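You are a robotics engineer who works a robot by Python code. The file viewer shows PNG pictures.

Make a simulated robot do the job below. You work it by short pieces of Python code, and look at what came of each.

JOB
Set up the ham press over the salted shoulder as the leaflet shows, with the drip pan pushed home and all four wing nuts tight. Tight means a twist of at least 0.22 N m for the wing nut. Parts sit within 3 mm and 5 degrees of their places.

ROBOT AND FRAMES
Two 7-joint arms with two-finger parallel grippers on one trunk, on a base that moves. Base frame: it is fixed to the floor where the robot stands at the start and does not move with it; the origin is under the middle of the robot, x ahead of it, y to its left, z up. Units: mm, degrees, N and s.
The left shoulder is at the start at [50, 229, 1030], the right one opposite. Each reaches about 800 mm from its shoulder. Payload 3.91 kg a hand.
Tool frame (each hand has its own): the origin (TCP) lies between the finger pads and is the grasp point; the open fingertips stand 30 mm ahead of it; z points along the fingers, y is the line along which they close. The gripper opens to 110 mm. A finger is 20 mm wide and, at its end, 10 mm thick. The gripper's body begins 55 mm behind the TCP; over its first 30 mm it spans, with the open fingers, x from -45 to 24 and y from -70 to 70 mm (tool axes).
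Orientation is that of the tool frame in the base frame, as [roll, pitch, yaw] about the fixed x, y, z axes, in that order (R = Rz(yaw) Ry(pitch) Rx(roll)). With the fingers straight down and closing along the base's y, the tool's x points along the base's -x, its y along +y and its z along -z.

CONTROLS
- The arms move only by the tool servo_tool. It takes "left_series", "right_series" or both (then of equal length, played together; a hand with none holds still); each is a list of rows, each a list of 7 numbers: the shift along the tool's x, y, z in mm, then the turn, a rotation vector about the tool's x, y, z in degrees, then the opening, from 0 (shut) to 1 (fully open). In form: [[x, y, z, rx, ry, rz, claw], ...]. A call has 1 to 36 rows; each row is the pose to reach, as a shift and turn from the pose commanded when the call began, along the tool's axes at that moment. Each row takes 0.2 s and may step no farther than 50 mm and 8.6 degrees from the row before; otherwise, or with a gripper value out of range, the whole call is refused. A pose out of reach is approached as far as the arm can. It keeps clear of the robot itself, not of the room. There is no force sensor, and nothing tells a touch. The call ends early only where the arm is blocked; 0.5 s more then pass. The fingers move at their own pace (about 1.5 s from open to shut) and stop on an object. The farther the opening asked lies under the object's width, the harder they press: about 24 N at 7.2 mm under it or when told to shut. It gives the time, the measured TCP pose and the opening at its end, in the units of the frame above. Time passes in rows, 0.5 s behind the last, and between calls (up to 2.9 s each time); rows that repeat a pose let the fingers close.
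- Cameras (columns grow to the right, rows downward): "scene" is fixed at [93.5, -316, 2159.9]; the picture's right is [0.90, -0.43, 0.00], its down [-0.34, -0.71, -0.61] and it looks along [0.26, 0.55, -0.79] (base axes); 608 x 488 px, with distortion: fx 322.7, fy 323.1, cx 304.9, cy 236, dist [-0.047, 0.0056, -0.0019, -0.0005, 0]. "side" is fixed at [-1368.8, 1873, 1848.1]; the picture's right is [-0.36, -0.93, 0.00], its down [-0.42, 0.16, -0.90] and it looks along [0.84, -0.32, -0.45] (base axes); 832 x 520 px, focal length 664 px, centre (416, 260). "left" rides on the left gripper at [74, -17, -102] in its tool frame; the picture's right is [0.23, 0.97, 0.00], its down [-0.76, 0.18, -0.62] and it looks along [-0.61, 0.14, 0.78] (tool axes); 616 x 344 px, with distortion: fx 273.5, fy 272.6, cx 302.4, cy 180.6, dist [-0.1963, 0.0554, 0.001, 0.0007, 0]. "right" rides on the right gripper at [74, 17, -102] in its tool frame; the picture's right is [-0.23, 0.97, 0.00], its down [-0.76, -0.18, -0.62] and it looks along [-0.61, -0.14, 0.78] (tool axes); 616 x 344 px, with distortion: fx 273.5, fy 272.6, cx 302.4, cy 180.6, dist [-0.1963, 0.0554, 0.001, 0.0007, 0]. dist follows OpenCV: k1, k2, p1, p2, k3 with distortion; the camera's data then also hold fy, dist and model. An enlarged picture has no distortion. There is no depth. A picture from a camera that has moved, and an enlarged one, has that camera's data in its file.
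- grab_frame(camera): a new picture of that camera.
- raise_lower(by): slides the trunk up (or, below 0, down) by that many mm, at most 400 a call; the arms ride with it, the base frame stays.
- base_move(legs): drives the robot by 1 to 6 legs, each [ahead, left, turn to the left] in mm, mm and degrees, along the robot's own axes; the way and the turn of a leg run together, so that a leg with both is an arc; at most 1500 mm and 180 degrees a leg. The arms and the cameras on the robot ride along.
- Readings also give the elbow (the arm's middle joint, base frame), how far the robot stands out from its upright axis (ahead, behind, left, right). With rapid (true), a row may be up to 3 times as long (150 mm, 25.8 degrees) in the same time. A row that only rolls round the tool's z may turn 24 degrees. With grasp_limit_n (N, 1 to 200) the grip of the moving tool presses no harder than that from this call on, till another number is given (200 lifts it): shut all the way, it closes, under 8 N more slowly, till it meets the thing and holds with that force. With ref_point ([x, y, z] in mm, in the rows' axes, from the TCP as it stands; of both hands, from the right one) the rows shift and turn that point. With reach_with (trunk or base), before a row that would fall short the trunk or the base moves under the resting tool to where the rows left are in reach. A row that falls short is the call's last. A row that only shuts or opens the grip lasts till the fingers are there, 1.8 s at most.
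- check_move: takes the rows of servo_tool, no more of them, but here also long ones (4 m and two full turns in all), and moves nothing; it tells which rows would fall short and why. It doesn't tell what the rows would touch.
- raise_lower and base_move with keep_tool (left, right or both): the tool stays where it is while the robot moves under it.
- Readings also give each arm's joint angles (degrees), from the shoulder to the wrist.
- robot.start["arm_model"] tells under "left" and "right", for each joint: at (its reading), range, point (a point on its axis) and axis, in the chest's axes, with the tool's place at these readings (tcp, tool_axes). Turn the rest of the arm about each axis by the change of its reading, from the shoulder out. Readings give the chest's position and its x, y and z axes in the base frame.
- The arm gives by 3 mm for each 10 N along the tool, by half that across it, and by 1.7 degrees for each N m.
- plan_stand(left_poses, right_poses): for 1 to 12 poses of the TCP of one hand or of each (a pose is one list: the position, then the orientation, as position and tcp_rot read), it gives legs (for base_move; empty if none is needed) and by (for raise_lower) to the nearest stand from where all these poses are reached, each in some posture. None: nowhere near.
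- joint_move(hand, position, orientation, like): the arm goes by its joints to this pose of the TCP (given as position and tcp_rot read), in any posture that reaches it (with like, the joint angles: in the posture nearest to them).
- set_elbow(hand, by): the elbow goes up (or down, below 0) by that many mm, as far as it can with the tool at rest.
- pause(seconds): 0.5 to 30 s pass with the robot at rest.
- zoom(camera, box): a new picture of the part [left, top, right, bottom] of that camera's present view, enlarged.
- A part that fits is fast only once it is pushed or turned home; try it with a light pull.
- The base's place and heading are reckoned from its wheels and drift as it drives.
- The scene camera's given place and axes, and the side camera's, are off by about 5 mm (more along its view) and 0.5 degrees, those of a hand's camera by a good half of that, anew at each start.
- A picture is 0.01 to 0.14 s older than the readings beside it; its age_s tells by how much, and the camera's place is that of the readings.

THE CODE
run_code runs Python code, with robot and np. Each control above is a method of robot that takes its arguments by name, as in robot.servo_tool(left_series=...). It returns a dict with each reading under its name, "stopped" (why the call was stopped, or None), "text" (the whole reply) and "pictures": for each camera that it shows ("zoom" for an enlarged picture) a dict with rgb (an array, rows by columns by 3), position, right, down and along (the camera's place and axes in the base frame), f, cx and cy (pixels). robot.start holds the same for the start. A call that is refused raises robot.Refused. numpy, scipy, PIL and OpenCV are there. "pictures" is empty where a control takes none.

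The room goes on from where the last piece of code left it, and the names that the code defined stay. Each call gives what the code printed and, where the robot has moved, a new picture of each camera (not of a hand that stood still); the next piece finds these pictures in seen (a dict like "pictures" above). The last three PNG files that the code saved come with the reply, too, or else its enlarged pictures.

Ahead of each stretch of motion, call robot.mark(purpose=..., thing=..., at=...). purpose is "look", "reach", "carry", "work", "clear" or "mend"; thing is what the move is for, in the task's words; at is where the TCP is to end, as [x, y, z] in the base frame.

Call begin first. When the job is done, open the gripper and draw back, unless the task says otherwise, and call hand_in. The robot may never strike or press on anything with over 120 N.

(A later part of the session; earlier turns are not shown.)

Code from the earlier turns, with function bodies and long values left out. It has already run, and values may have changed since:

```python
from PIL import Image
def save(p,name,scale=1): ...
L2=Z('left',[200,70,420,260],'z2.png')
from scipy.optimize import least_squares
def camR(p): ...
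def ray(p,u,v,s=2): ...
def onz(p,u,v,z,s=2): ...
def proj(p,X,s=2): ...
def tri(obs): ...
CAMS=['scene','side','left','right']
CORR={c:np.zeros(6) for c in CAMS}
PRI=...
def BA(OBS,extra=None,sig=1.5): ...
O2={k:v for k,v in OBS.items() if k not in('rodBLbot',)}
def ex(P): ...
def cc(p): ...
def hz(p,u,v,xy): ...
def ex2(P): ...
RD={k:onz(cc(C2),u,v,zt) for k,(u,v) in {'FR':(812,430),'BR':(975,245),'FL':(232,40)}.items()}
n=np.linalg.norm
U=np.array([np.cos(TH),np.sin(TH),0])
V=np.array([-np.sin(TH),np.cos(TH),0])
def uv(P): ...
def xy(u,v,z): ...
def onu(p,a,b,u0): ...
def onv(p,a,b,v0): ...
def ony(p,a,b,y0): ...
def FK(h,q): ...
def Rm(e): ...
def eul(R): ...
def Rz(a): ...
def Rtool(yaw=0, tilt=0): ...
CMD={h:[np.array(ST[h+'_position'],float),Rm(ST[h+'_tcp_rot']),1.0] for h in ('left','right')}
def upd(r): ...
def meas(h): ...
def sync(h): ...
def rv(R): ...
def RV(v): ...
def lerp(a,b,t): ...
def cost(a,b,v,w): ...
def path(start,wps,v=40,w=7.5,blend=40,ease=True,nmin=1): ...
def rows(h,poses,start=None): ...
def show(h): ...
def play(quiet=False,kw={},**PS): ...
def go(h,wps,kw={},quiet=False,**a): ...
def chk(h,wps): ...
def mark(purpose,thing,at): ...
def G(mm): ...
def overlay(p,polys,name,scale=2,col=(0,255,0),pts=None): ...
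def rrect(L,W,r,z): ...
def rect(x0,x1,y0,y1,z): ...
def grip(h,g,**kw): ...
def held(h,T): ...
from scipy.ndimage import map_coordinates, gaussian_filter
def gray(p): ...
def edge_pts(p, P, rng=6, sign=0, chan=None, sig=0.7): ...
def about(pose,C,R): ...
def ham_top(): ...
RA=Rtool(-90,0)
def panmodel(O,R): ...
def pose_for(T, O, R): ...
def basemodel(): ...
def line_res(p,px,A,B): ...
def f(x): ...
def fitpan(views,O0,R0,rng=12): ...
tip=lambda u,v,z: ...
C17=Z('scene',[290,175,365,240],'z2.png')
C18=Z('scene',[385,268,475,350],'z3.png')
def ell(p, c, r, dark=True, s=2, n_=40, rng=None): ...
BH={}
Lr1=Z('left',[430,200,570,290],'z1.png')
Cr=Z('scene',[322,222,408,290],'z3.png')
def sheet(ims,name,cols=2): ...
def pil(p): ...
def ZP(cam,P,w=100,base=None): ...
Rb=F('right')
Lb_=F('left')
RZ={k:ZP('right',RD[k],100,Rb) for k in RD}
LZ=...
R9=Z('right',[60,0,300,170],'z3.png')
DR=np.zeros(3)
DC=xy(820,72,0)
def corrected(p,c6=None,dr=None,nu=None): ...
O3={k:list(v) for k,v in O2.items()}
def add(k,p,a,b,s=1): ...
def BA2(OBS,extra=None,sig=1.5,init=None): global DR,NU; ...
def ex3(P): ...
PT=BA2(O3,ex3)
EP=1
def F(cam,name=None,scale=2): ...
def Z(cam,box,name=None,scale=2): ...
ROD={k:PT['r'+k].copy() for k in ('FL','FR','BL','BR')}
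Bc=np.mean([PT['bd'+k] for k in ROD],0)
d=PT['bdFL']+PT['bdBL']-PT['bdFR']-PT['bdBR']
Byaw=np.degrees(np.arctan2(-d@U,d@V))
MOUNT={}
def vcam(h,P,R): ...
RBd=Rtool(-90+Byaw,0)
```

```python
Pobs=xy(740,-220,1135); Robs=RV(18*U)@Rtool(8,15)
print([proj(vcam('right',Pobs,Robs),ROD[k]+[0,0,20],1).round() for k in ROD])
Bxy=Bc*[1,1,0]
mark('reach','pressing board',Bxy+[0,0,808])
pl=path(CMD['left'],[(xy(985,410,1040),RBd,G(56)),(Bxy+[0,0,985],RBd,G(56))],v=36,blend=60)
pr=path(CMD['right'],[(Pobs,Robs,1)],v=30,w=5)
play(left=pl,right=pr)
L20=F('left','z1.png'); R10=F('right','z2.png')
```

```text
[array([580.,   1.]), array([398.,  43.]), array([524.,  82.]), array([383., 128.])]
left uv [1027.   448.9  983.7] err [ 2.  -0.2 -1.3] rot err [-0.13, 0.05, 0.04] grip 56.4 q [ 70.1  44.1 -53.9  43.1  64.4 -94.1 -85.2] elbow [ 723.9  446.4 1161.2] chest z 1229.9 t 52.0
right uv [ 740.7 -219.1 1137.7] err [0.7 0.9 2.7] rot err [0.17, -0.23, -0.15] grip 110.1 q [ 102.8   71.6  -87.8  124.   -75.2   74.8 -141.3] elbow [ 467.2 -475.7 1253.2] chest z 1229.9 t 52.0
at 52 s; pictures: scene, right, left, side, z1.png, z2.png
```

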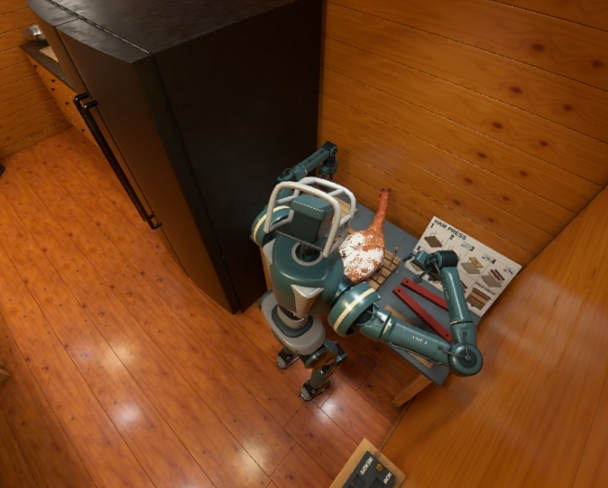

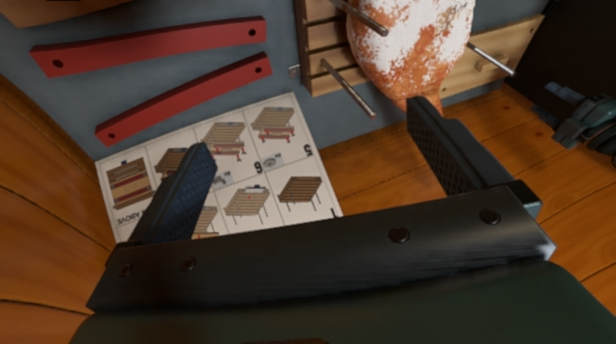

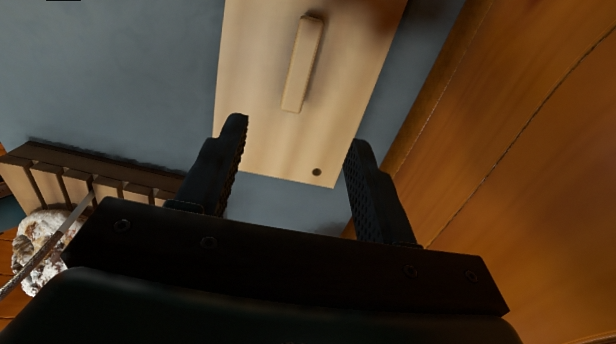

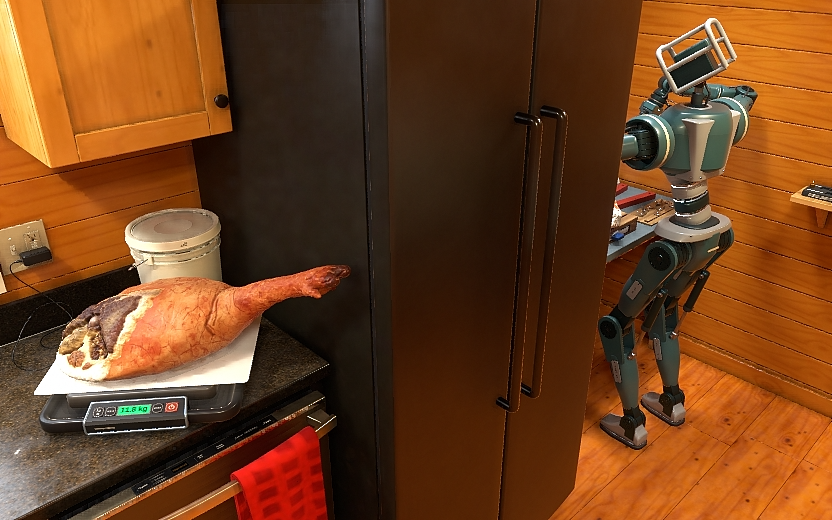

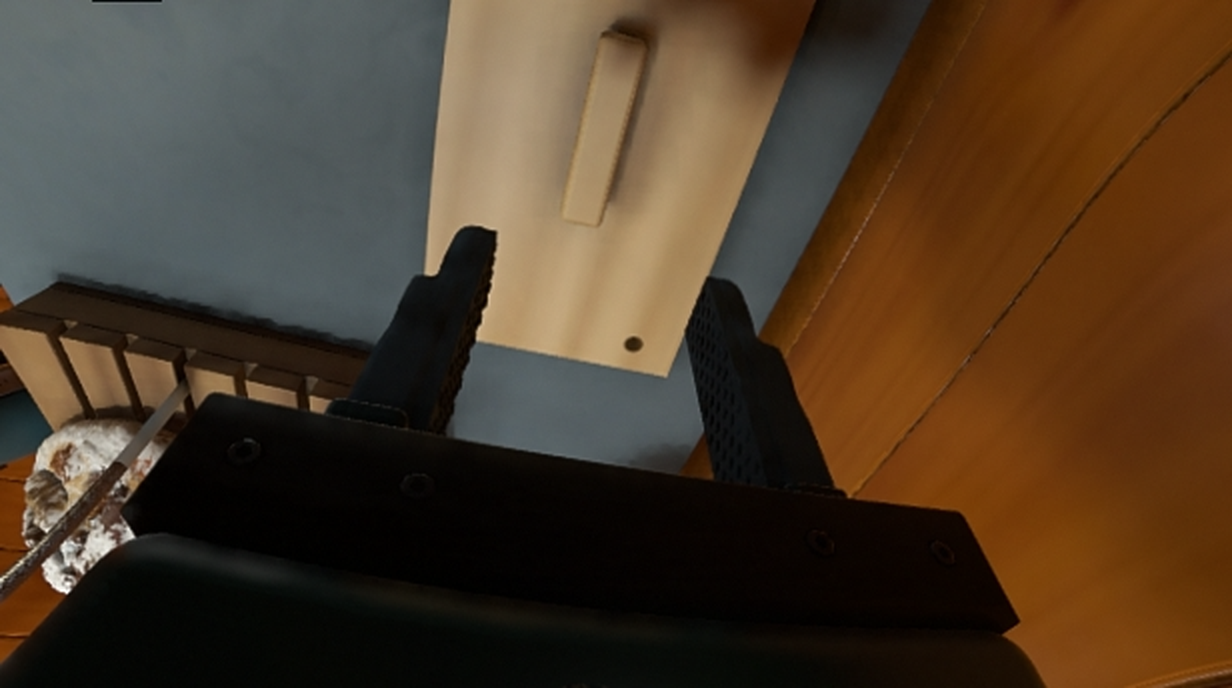

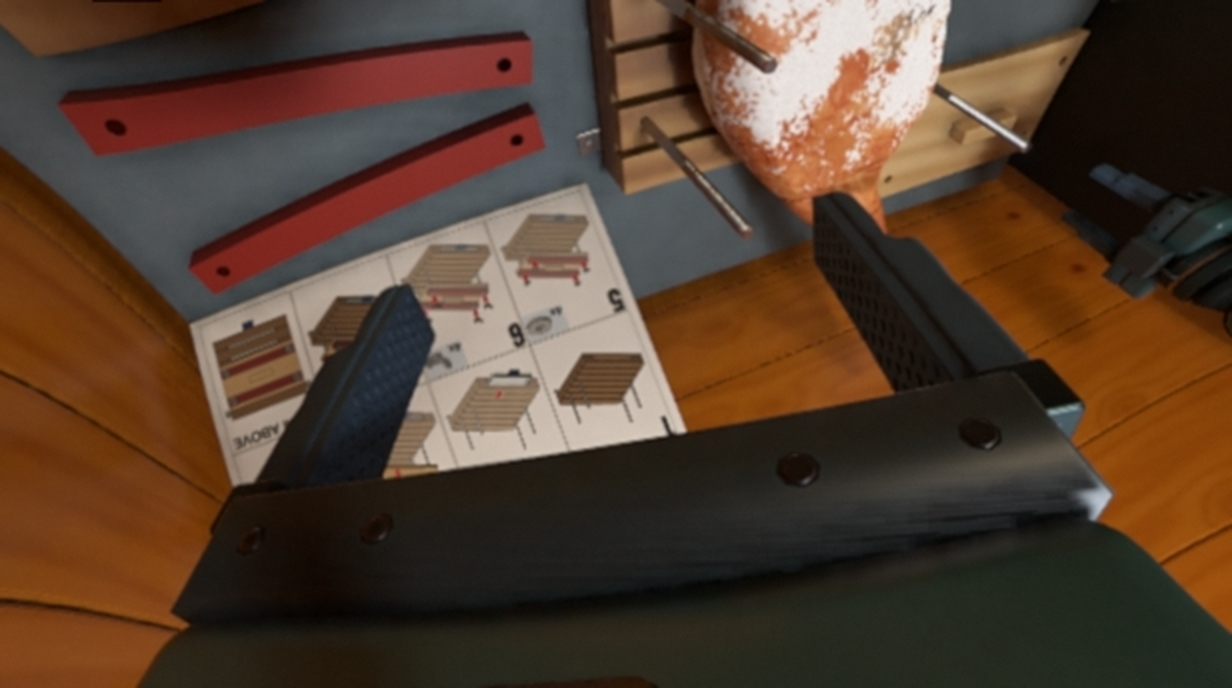

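```python
def boardmodel(O,R): # O: centre of the top face; R: x across, y along
    P=[rect(-90,90,-165,165,0),rect(-11,11,-50,50,26),rect(-11,11,-50,50,0)]
    for a in (-58.1,58.1):
        for b in (-142.2,142.2): P.append(circ([a,b,0],6.75))
    return [O+p@R.T for p in P]
def circ(c,r): t=np.linspace(0,2*np.pi,25); return np.array(c,float)+np.c_[r*np.cos(t),r*np.sin(t),0*t]
L21=Z('left',[200,0,400,200]); overlay(L21,boardmodel(Bc,Rz(22+Byaw)),'z1.png')
r=upd(robot.raise_lower(by=-142)); print(r['stopped'])
for h in CMD: CMD[h][0]=CMD[h][0]+[0,0,-142]; show(h)
L22=F('left'); overlay(L22,boardmodel(Bc,Rz(22+Byaw)),'z2.png')
```

```text
None
left uv [1025.8  449.3  842.1] err [ 0.8  0.3 -0.9] rot err [-0.13, 0.05, 0.04] grip 56.4 q [ 70.4  44.6 -55.3  43.6  65.5 -93.7 -84.7] elbow [ 723.5  446.3 1021.1] chest z 1087.8 t 54.3
right uv [ 742.  -219.2  996.6] err [2.  0.8 3.6] rot err [0.09, -0.27, -0.17] grip 110.1 q [ 104.1   71.5  -89.2  123.9  -75.1   74.5 -141.3] elbow [ 465.  -475.4 1119.6] chest z 1087.8 t 54.3
at 54 s; pictures: scene, right, left, side, z1.png, z2.png
```

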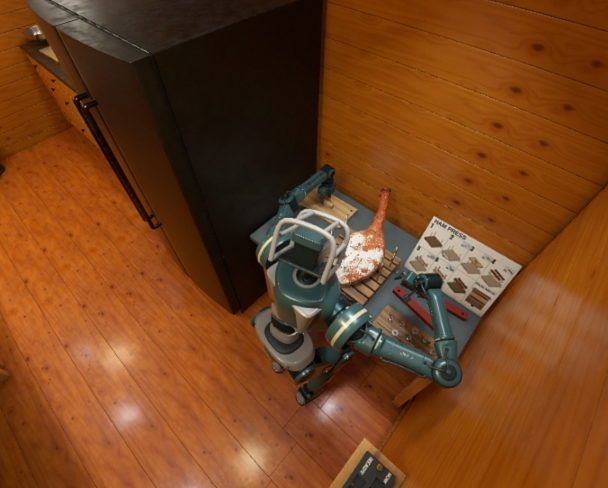

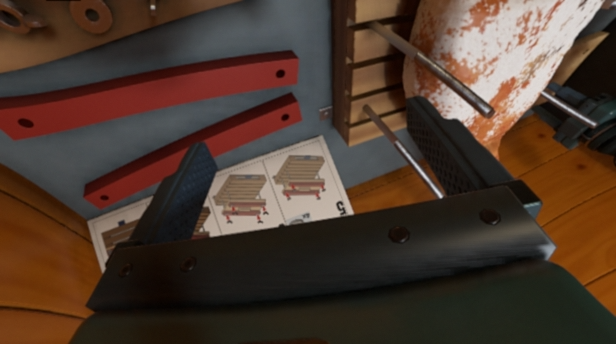

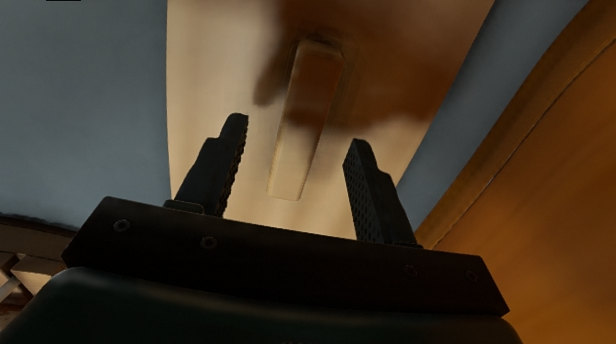

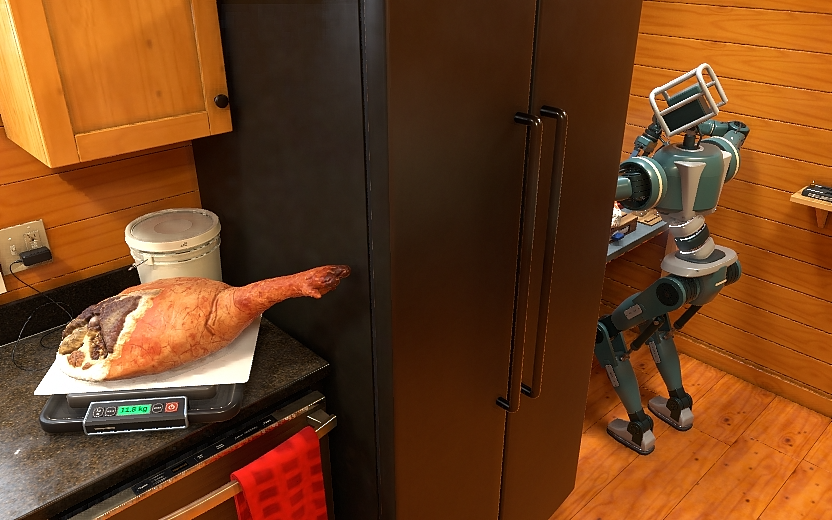

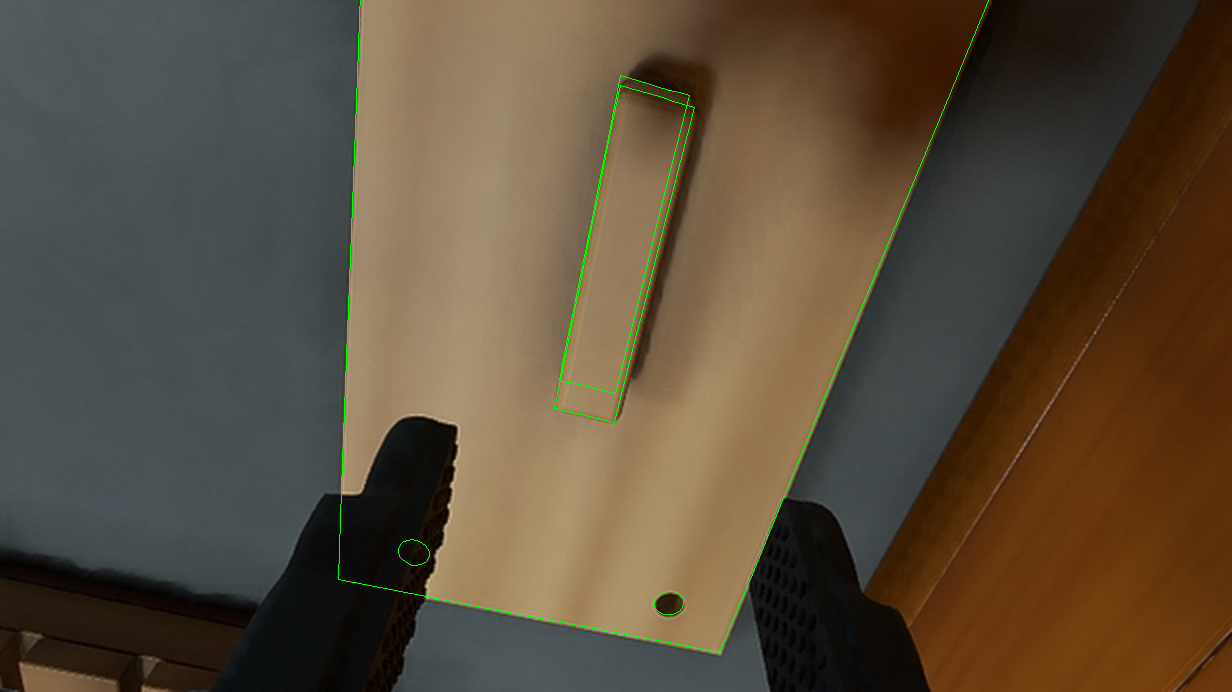

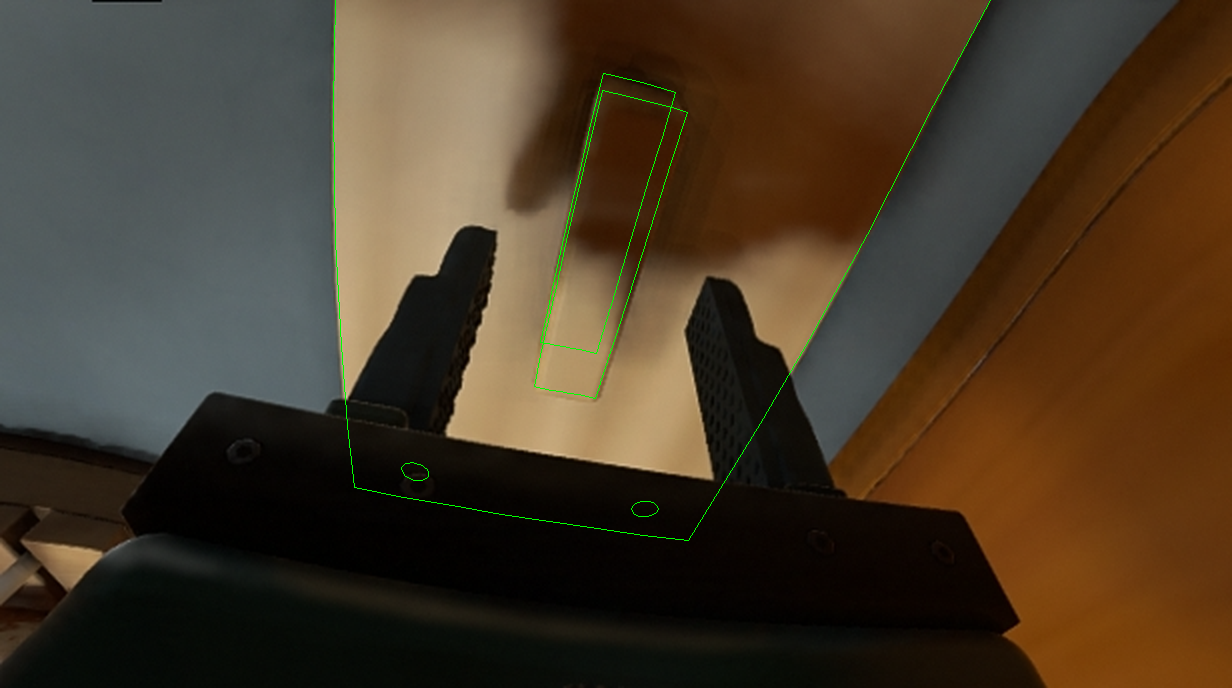

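```python
CMD['left'][0]=meas('left')[0]
chk('left',[(Bxy+[0,0,809],RBd,G(46))])
go('left',[(Bxy+[0,0,809],RBd,G(46))],v=15)
grip('left',0)
Pg,Rg=meas('left'); bdT=(Rg.T@(Bc-Pg),Rg.T@Rz(22+Byaw)); print(bdT[0])
L23=F('left'); overlay(L23,boardmodel(Bc,Rz(22+Byaw)),'z1.png')
mark('carry','pressing board',xy(829.4,70.9,970))
r=upd(robot.raise_lower(by=142)); print(r['stopped'])
for h in CMD: CMD[h][0]=CMD[h][0]+[0,0,142]; show(h)
L24=F('left'); overlay(L24,boardmodel(*held('left',bdT)),'z2.png')
R11=Z('right',[440,20,616,150]); overlay(R11,boardmodel(*held('left',bdT)),'z3.png')
```

```text
every row is in reach
left uv [1024.2  447.7  808.1] err [-0.9 -1.4 -0.9] rot err [-0.17, 0.14, 0.04] grip 46.2 q [ 67.3  43.4 -55.   41.6  65.2 -89.9 -85.4] elbow [ 724.3  442.8 1007.1] chest z 1087.7 t 55.7
left uv [1024.7  447.7  808.4] err [-0.3 -1.4 -0.6] rot err [0.09, 0.04, 0.04] grip 24.0 q [ 67.4  43.3 -55.   41.6  65.2 -89.9 -85.5] elbow [ 724.3  442.8 1007.1] chest z 1087.7 t 56.5
[ 1.3  0.4 32.8]
None
left uv [1025.1  448.   948.3] err [ 0.  -1.1 -2.7] rot err [-0.04, 0.09, 0.24] grip 24.0 q [ 67.3  43.2 -54.5  41.5  64.8 -90.2 -85.5] elbow [ 723.7  440.2 1146.9] chest z 1228.2 t 58.9
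right uv [ 741.6 -218.6 1136. ] err [1.6 1.4 1. ] rot err [0.05, -0.18, -0.27] grip 110.1 q [ 103.3   71.4  -88.2  123.9  -75.1   74.8 -141.1] elbow [ 468.4 -476.8 1255. ] chest z 1228.2 t 58.9
at 59 s; pictures: scene, right, left, side, z1.png, z2.png, z3.png
```

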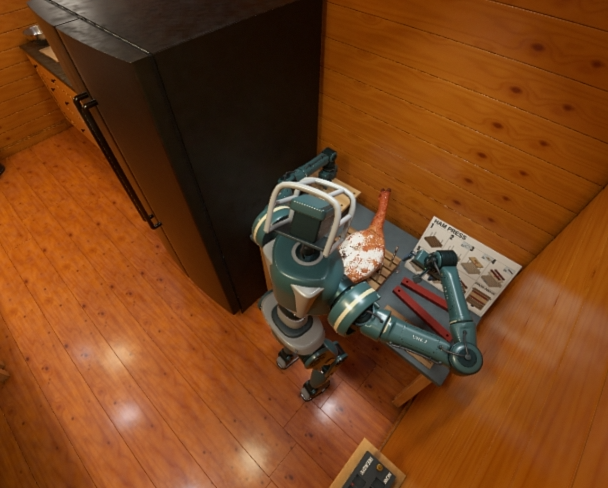

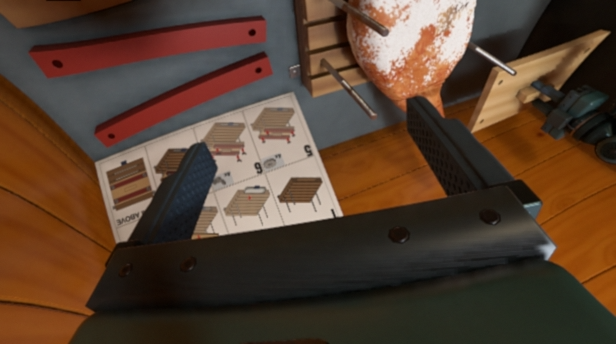

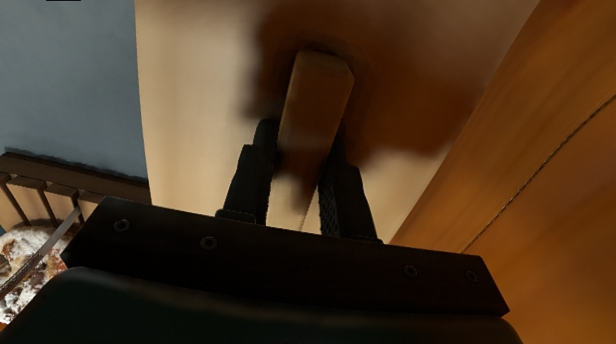

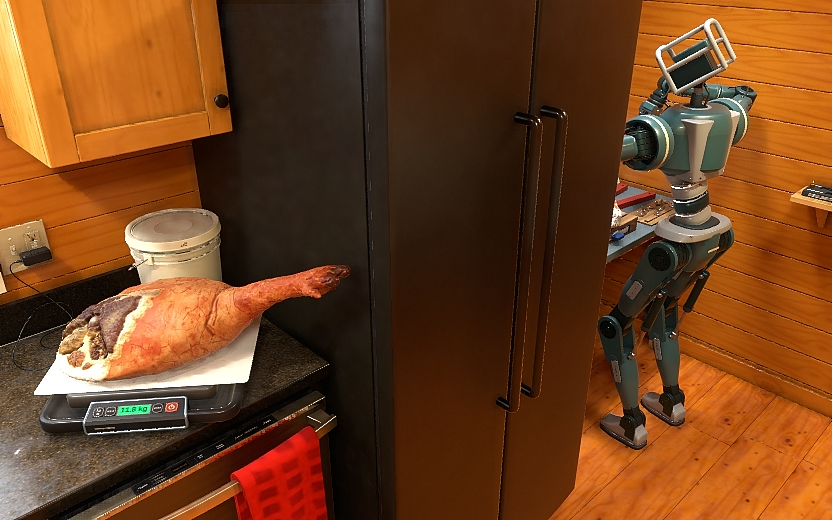

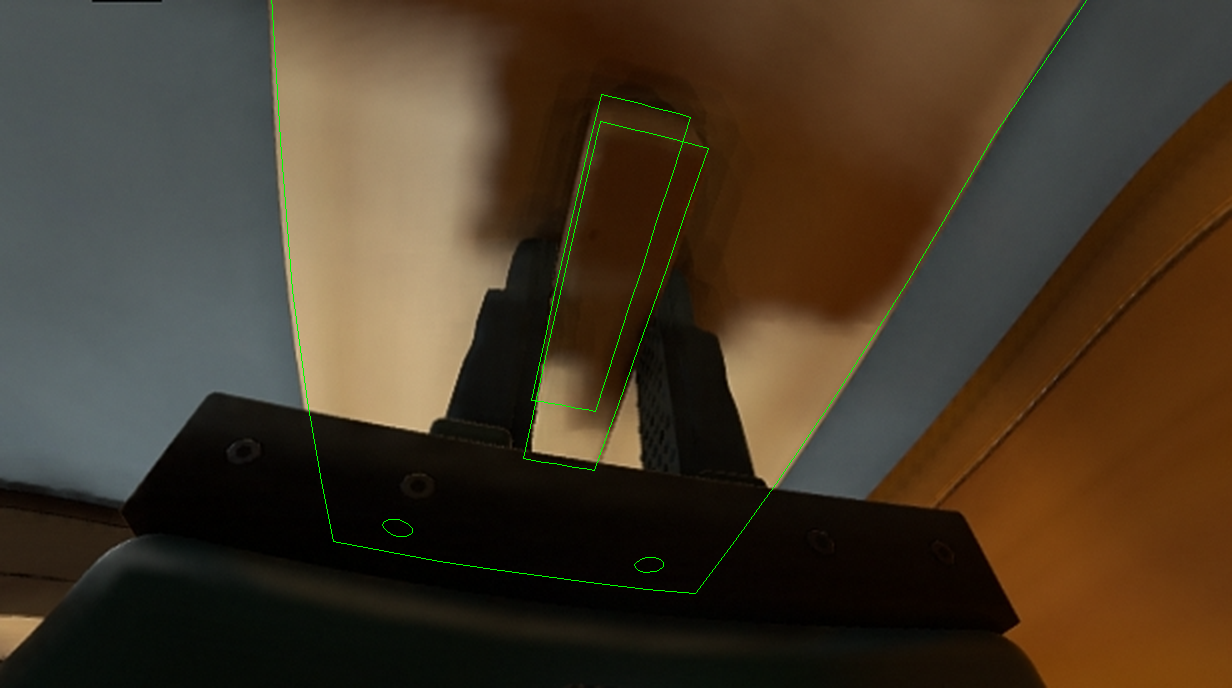

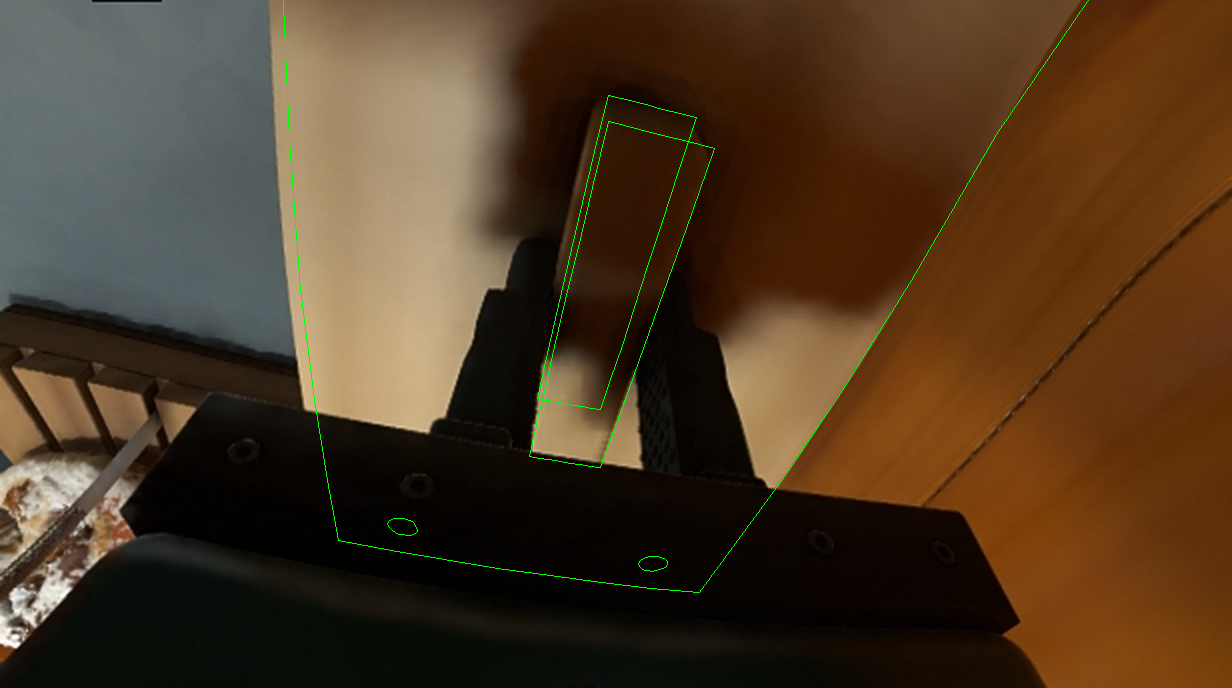

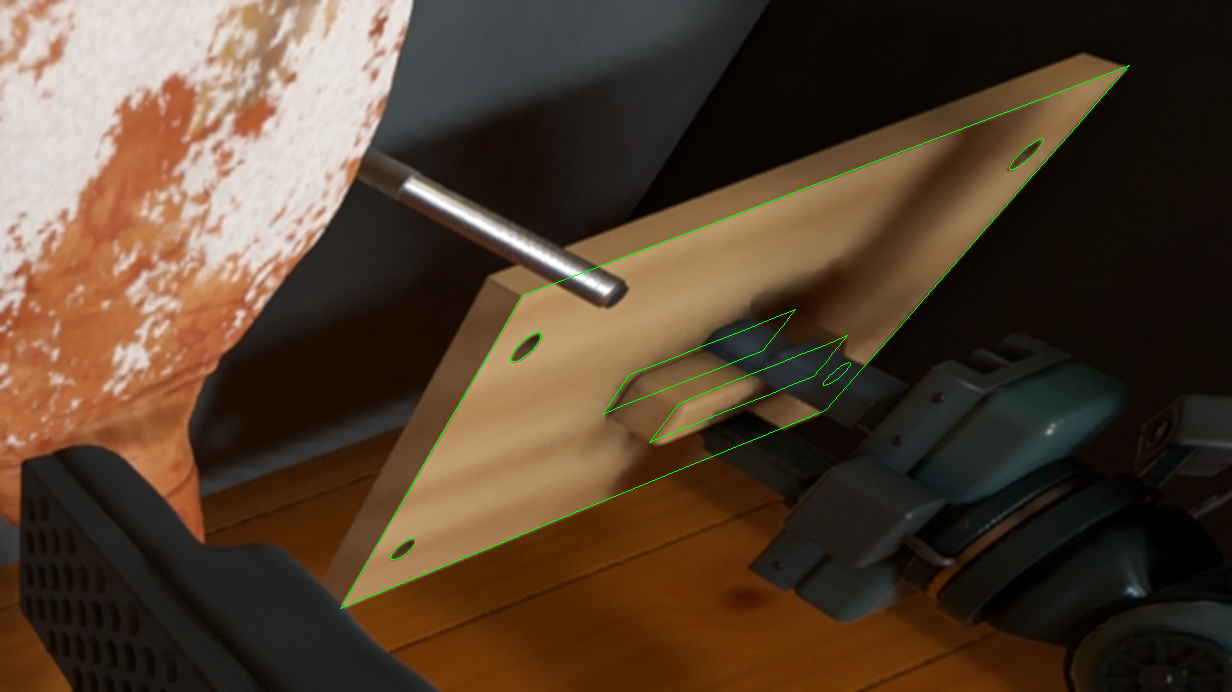

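```python
g=robot.grab_frame(camera='right'); print(g.keys()); print(g['text'])
Rb=F('right')
RZ2={k:ZP('right',ROD[k]+[0,0,10],100,Rb) for k in ('FR','BR','BL')}
Rc=np.mean(list(ROD.values()),0); d=ROD['FL']+ROD['BL']-ROD['FR']-ROD['BR']; Ryaw=np.degrees(np.arctan2(-d@U,d@V)); print(uv(Rc),Ryaw)
for k in RZ2: print(k,proj(cc(RZ2[k]),ROD[k],1))
sheet([pil(RZ2[k]) for k in RZ2],'z1.png')
Ph,Rh=pose_for(bdT,Rc+[0,0,16+7],Rz(22+Ryaw)); print(uv(Ph),rv(Rh@RA.T))
Rh=Rtool(-90+Ryaw,0)
CMD['left'][0]=meas('left')[0]
wp=[(xy(990,440,1055),RBd,0),(xy(890,330,1062),RBd,0),(Ph+[0,0,22]+25*V,Rh,0),(Ph,Rh,0)]
chk('left',wp)
go('left',wp,v=32,blend=50)
Rb2=F('right')
RZ3={k:ZP('right',ROD[k]+[0,0,10],100,Rb) for k in ('FR','BR','BL')}
def ovl(p,polys,pts=None): overlay(p,polys,'tmp.png',scale=1,pts=pts); return Image.open('tmp.png').copy()
M=boardmodel(Rc+[0,0,23],Rz(22+Ryaw))
sheet([ovl(RZ3[k],M) for k in RZ3],'z2.png')
C21=Z('scene',[330,215,420,295]); overlay(C21,M,'z3.png')
```

```text
dict_keys(['stopped', 'text', 'taken', 'pictures'])
taken
[829.4  70.9 983.9] -0.2555492953407317
FR [265.2 167.5]
BR [271.6 155.5]
BL [284.2 157.8]
[ 829.1   69.5 1039.7] [ 0.1  0.  -0.2]
every row is in reach
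left uv [ 829.1   70.1 1040.8] err [0.1 0.6 1.1] rot err [-0.13, 0.06, -0.04] grip 24.0 q [  78.9   27.7  -76.   102.5   82.2 -100.5   -8.3] elbow [ 770.1  362.2 1179.7] chest z 1228.0 t 63.0
at 63 s; pictures: scene, left, side, tmp.png, z2.png, z3.png
```

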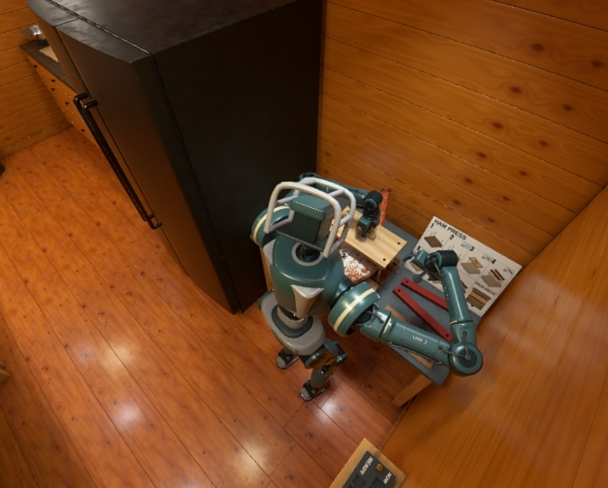

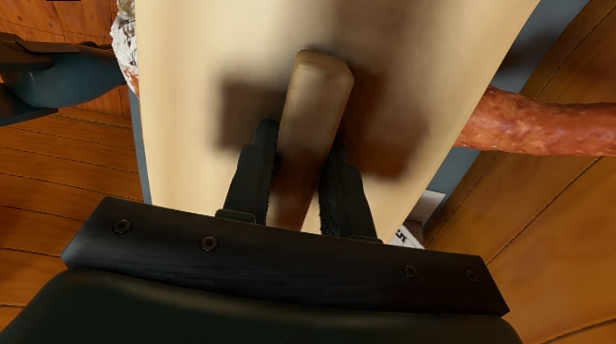

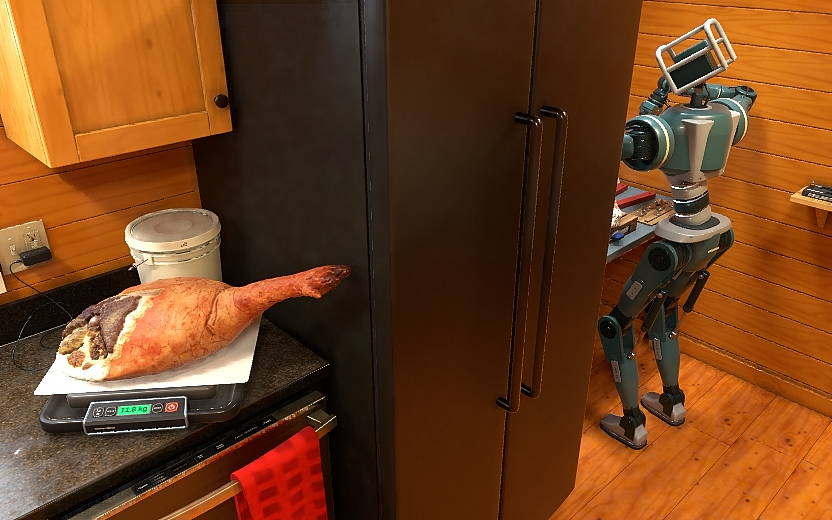

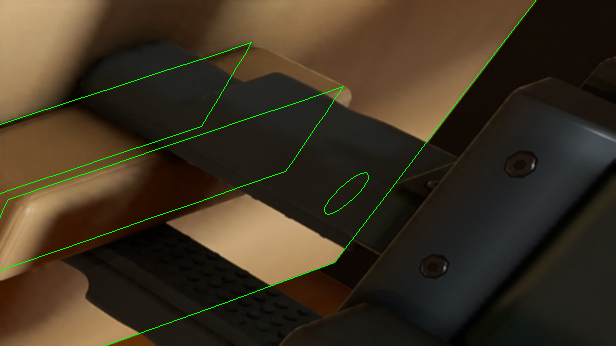

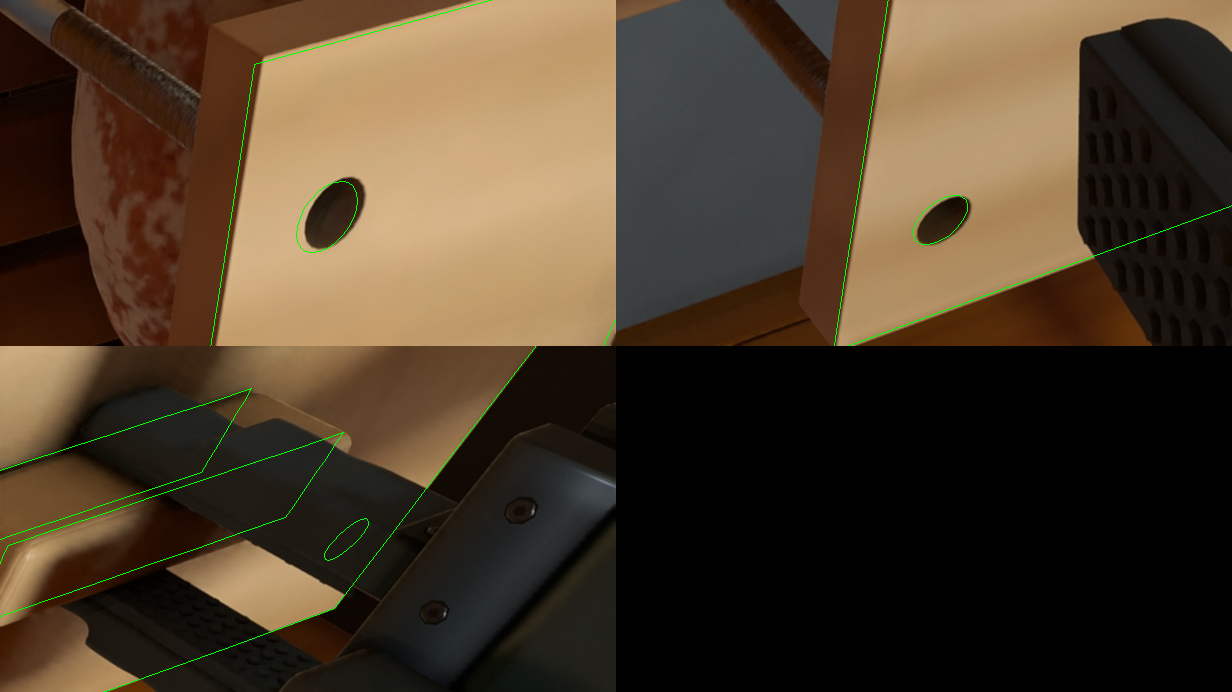

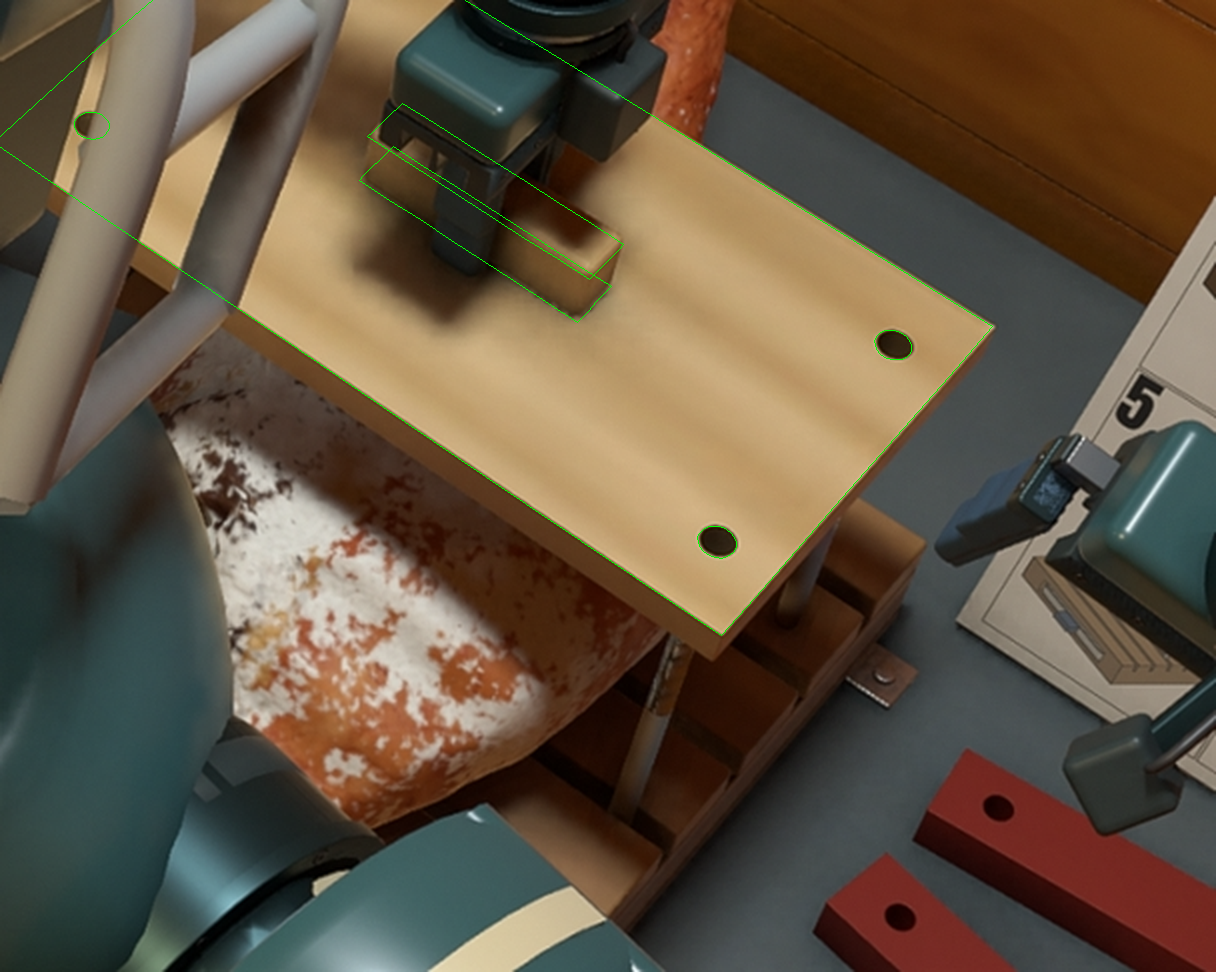

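```python
P=CMD['left'][0]-0.5*V
go('left',[(P-[0,0,14],Rh,0)],v=5,ease=False)
e=uv(meas('left')[0]-CMD['left'][0])
if e[2]<3 and n(rv(meas('left')[1]@Rh.T))<0.7:
    go('left',[(P-[0,0,40],Rh,0)],v=10,ease=False)
sheet([ovl(RZ2[k],[circ(ROD[k],4)]) for k in RZ2],'z1.png')
R12=Z('right',[330,0,616,160],'z2.png'); D10=Z('side',[600,150,680,240],'z3.png',1)
```

```text
left uv [ 829.6   68.1 1026.6] err [ 0.5 -1.   0.9] rot err [-0.09, -0.04, -0.04] grip 24.0 q [ 77.6  27.6 -76.8 102.3  80.7 -99.3  -8.5] elbow [ 765.2  361.1 1172. ] chest z 1228.0 t 64.6
left uv [ 828.7   69.3 1000.3] err [-0.4  0.3  0.6] rot err [-0.19, -0.07, -0.04] grip 24.0 q [ 75.   28.  -78.4 102.3  78.  -96.9  -9. ] elbow [ 763.4  363.5 1158.3] chest z 1228.0 t 65.5
at 66 s; pictures: scene, left, side, z1.png, z2.png, z3.png
```

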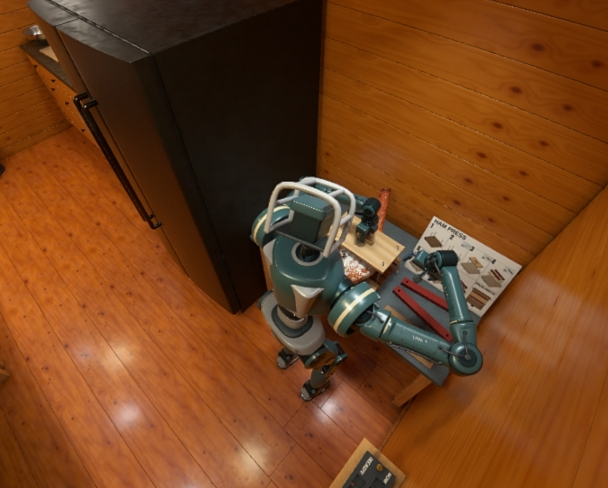

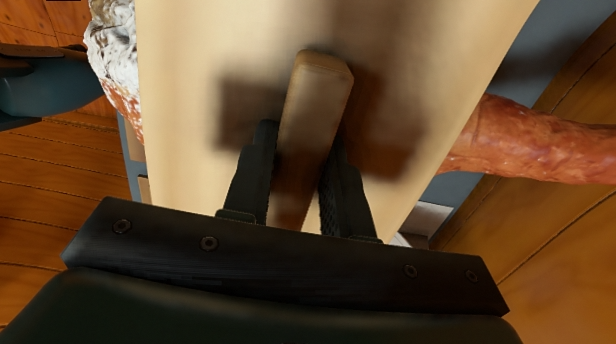

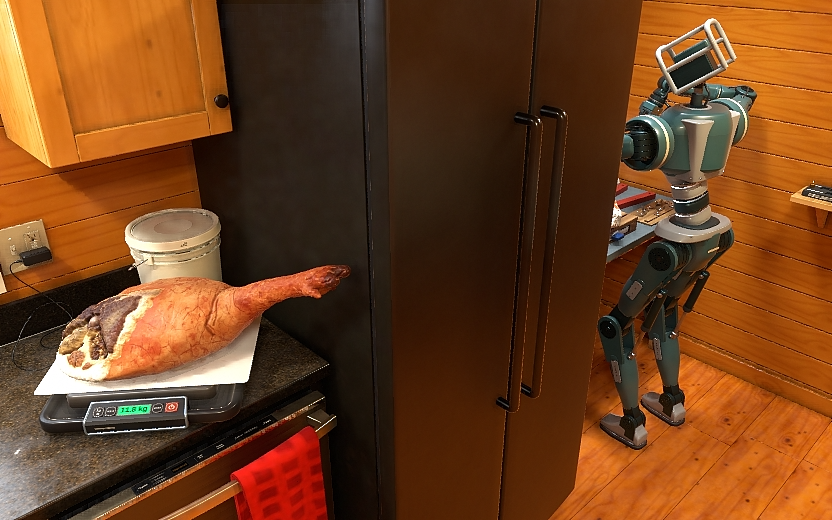

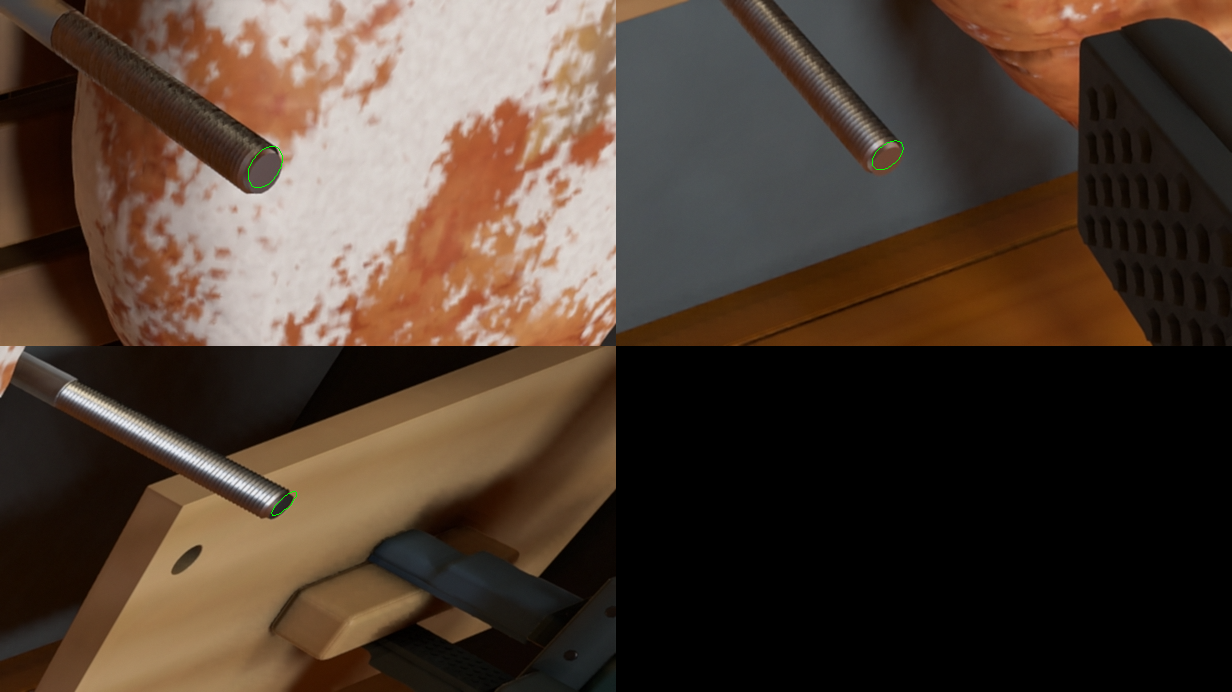

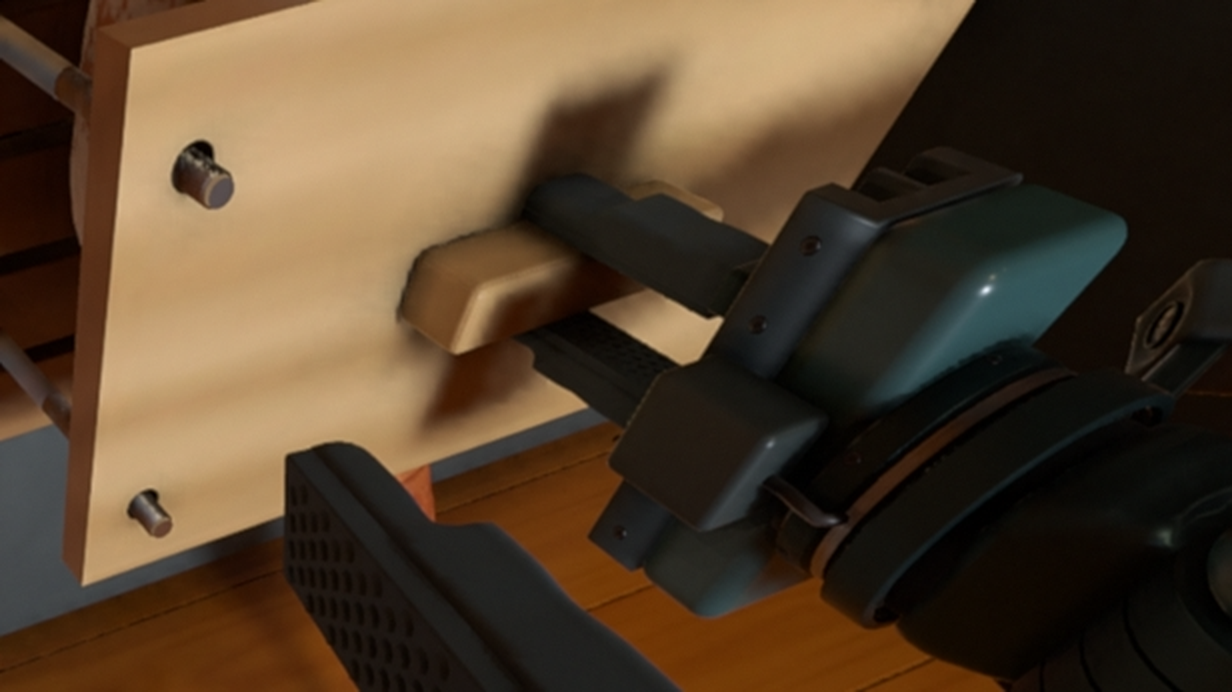

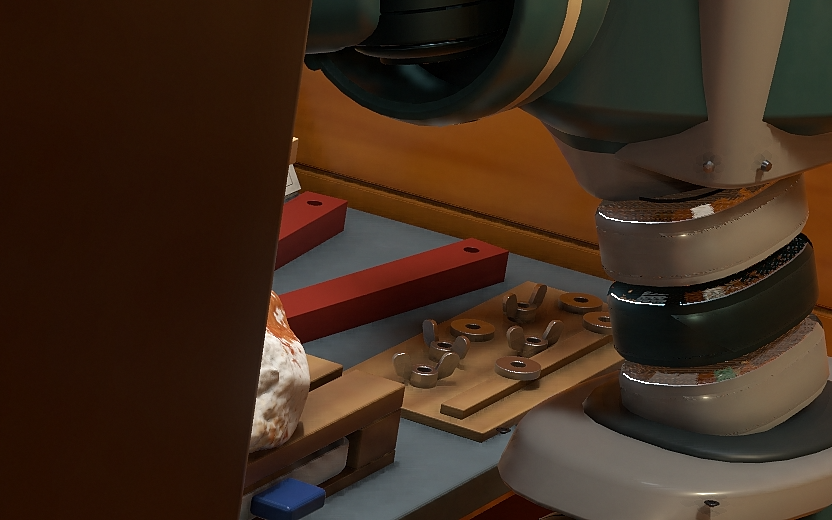

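```python
def patch(p,C,r=12,st=1.0,ch=2):
    a=np.arange(-r,r+.1,st); A,B=np.meshgrid(a,a); X=C+A.reshape(-1,1)*U+B.reshape(-1,1)*V; x=proj(p,X,1)
    H_,W_=p['rgb'].shape[:2]
    if x.min()<0 or x[:,0].max()>W_ or x[:,1].max()>H_: return None
    return map_coordinates(p['_g'],[x[:,1]-.5,x[:,0]-.5],order=1)
pa,pb=cc(Cr),cc(Lr1); pb=cc(L2); pc=cc(R10); pd=cc(RZ2['FR'])
for p in (pa,pb,pc,pd): p['_g']=gaussian_filter(np.array(p['rgb'])[:,:,2].astype(float),.7)
for u_ in (740,770,800,830,860,890,920):
    row=[]
    for v_ in (10,40,70,100,130):
        best=(-1,0)
        for z in np.arange(880,945,1.):
            for q in (pc,pb):
                a=patch(pa,xy(u_,v_,z)); b=patch(q,xy(u_,v_,z))
                if a is None or b is None: continue
                c=np.corrcoef(a,b)[0,1]
                if c>best[0]: best=(c,z)
        row.append('%d(%.2f)'%(best[1],best[0]))
    print(u_,row)
```

```text
740 ['921(0.92)', '925(0.96)', '925(0.98)', '924(0.99)', '912(0.76)']
770 ['913(0.49)', '920(0.45)', '925(0.95)', '925(0.97)', '916(0.73)']
800 ['926(0.95)', '926(0.96)', '925(0.81)', '926(0.89)', '924(0.90)']
830 ['926(0.86)', '925(0.96)', '925(0.83)', '927(0.94)', '923(0.87)']
860 ['926(0.90)', '924(0.80)', '924(0.81)', '936(0.71)', '924(0.80)']
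890 ['926(0.74)', '926(0.78)', '925(0.83)', '923(0.89)', '924(0.70)']
920 ['892(0.24)', '924(0.68)', '925(0.85)', '922(0.65)', '916(0.53)']
at 66 s; pictures: none, as the robot has not moved
```

```python
P=CMD['left'][0].copy(); P[2]=972.0
go('left',[(P,Rh,0)],v=9)
for i in range(3):
    e=uv(meas('left')[0]-CMD['left'][0])
    if e[2]>2.2: break
    P=P-[0,0,2.5]; go('left',[(P,Rh,0)],v=5,ease=False)
print('board top',held('left',bdT)[0][2])
R12=Z('right',[300,0,586,160]); overlay(R12,boardmodel(*held('left',bdT)),'z1.png'); L25=F('left','z2.png')
```

```text
left uv [828.9  69.2 974.1] err [-0.2  0.2  2.1] rot err [-0.0, 0.0, -0.04] grip 24.0 q [ 72.6  27.7 -80.  101.1  75.2 -94.5  -9.6] elbow [ 762.8  360.4 1145.3] chest z 1228.0 t 66.8
left uv [829.   69.1 974. ] err [-0.   0.   4.5] rot err [-0.09, -0.04, -0.04] grip 24.0 q [ 72.6  27.5 -80.1 100.9  75.1 -94.6  -9.7] elbow [ 763.2  362.5 1146.9] chest z 1227.3 t 67.4
board top 941.1613801927147
at 67 s; pictures: scene, left, side, z1.png, z2.png
```

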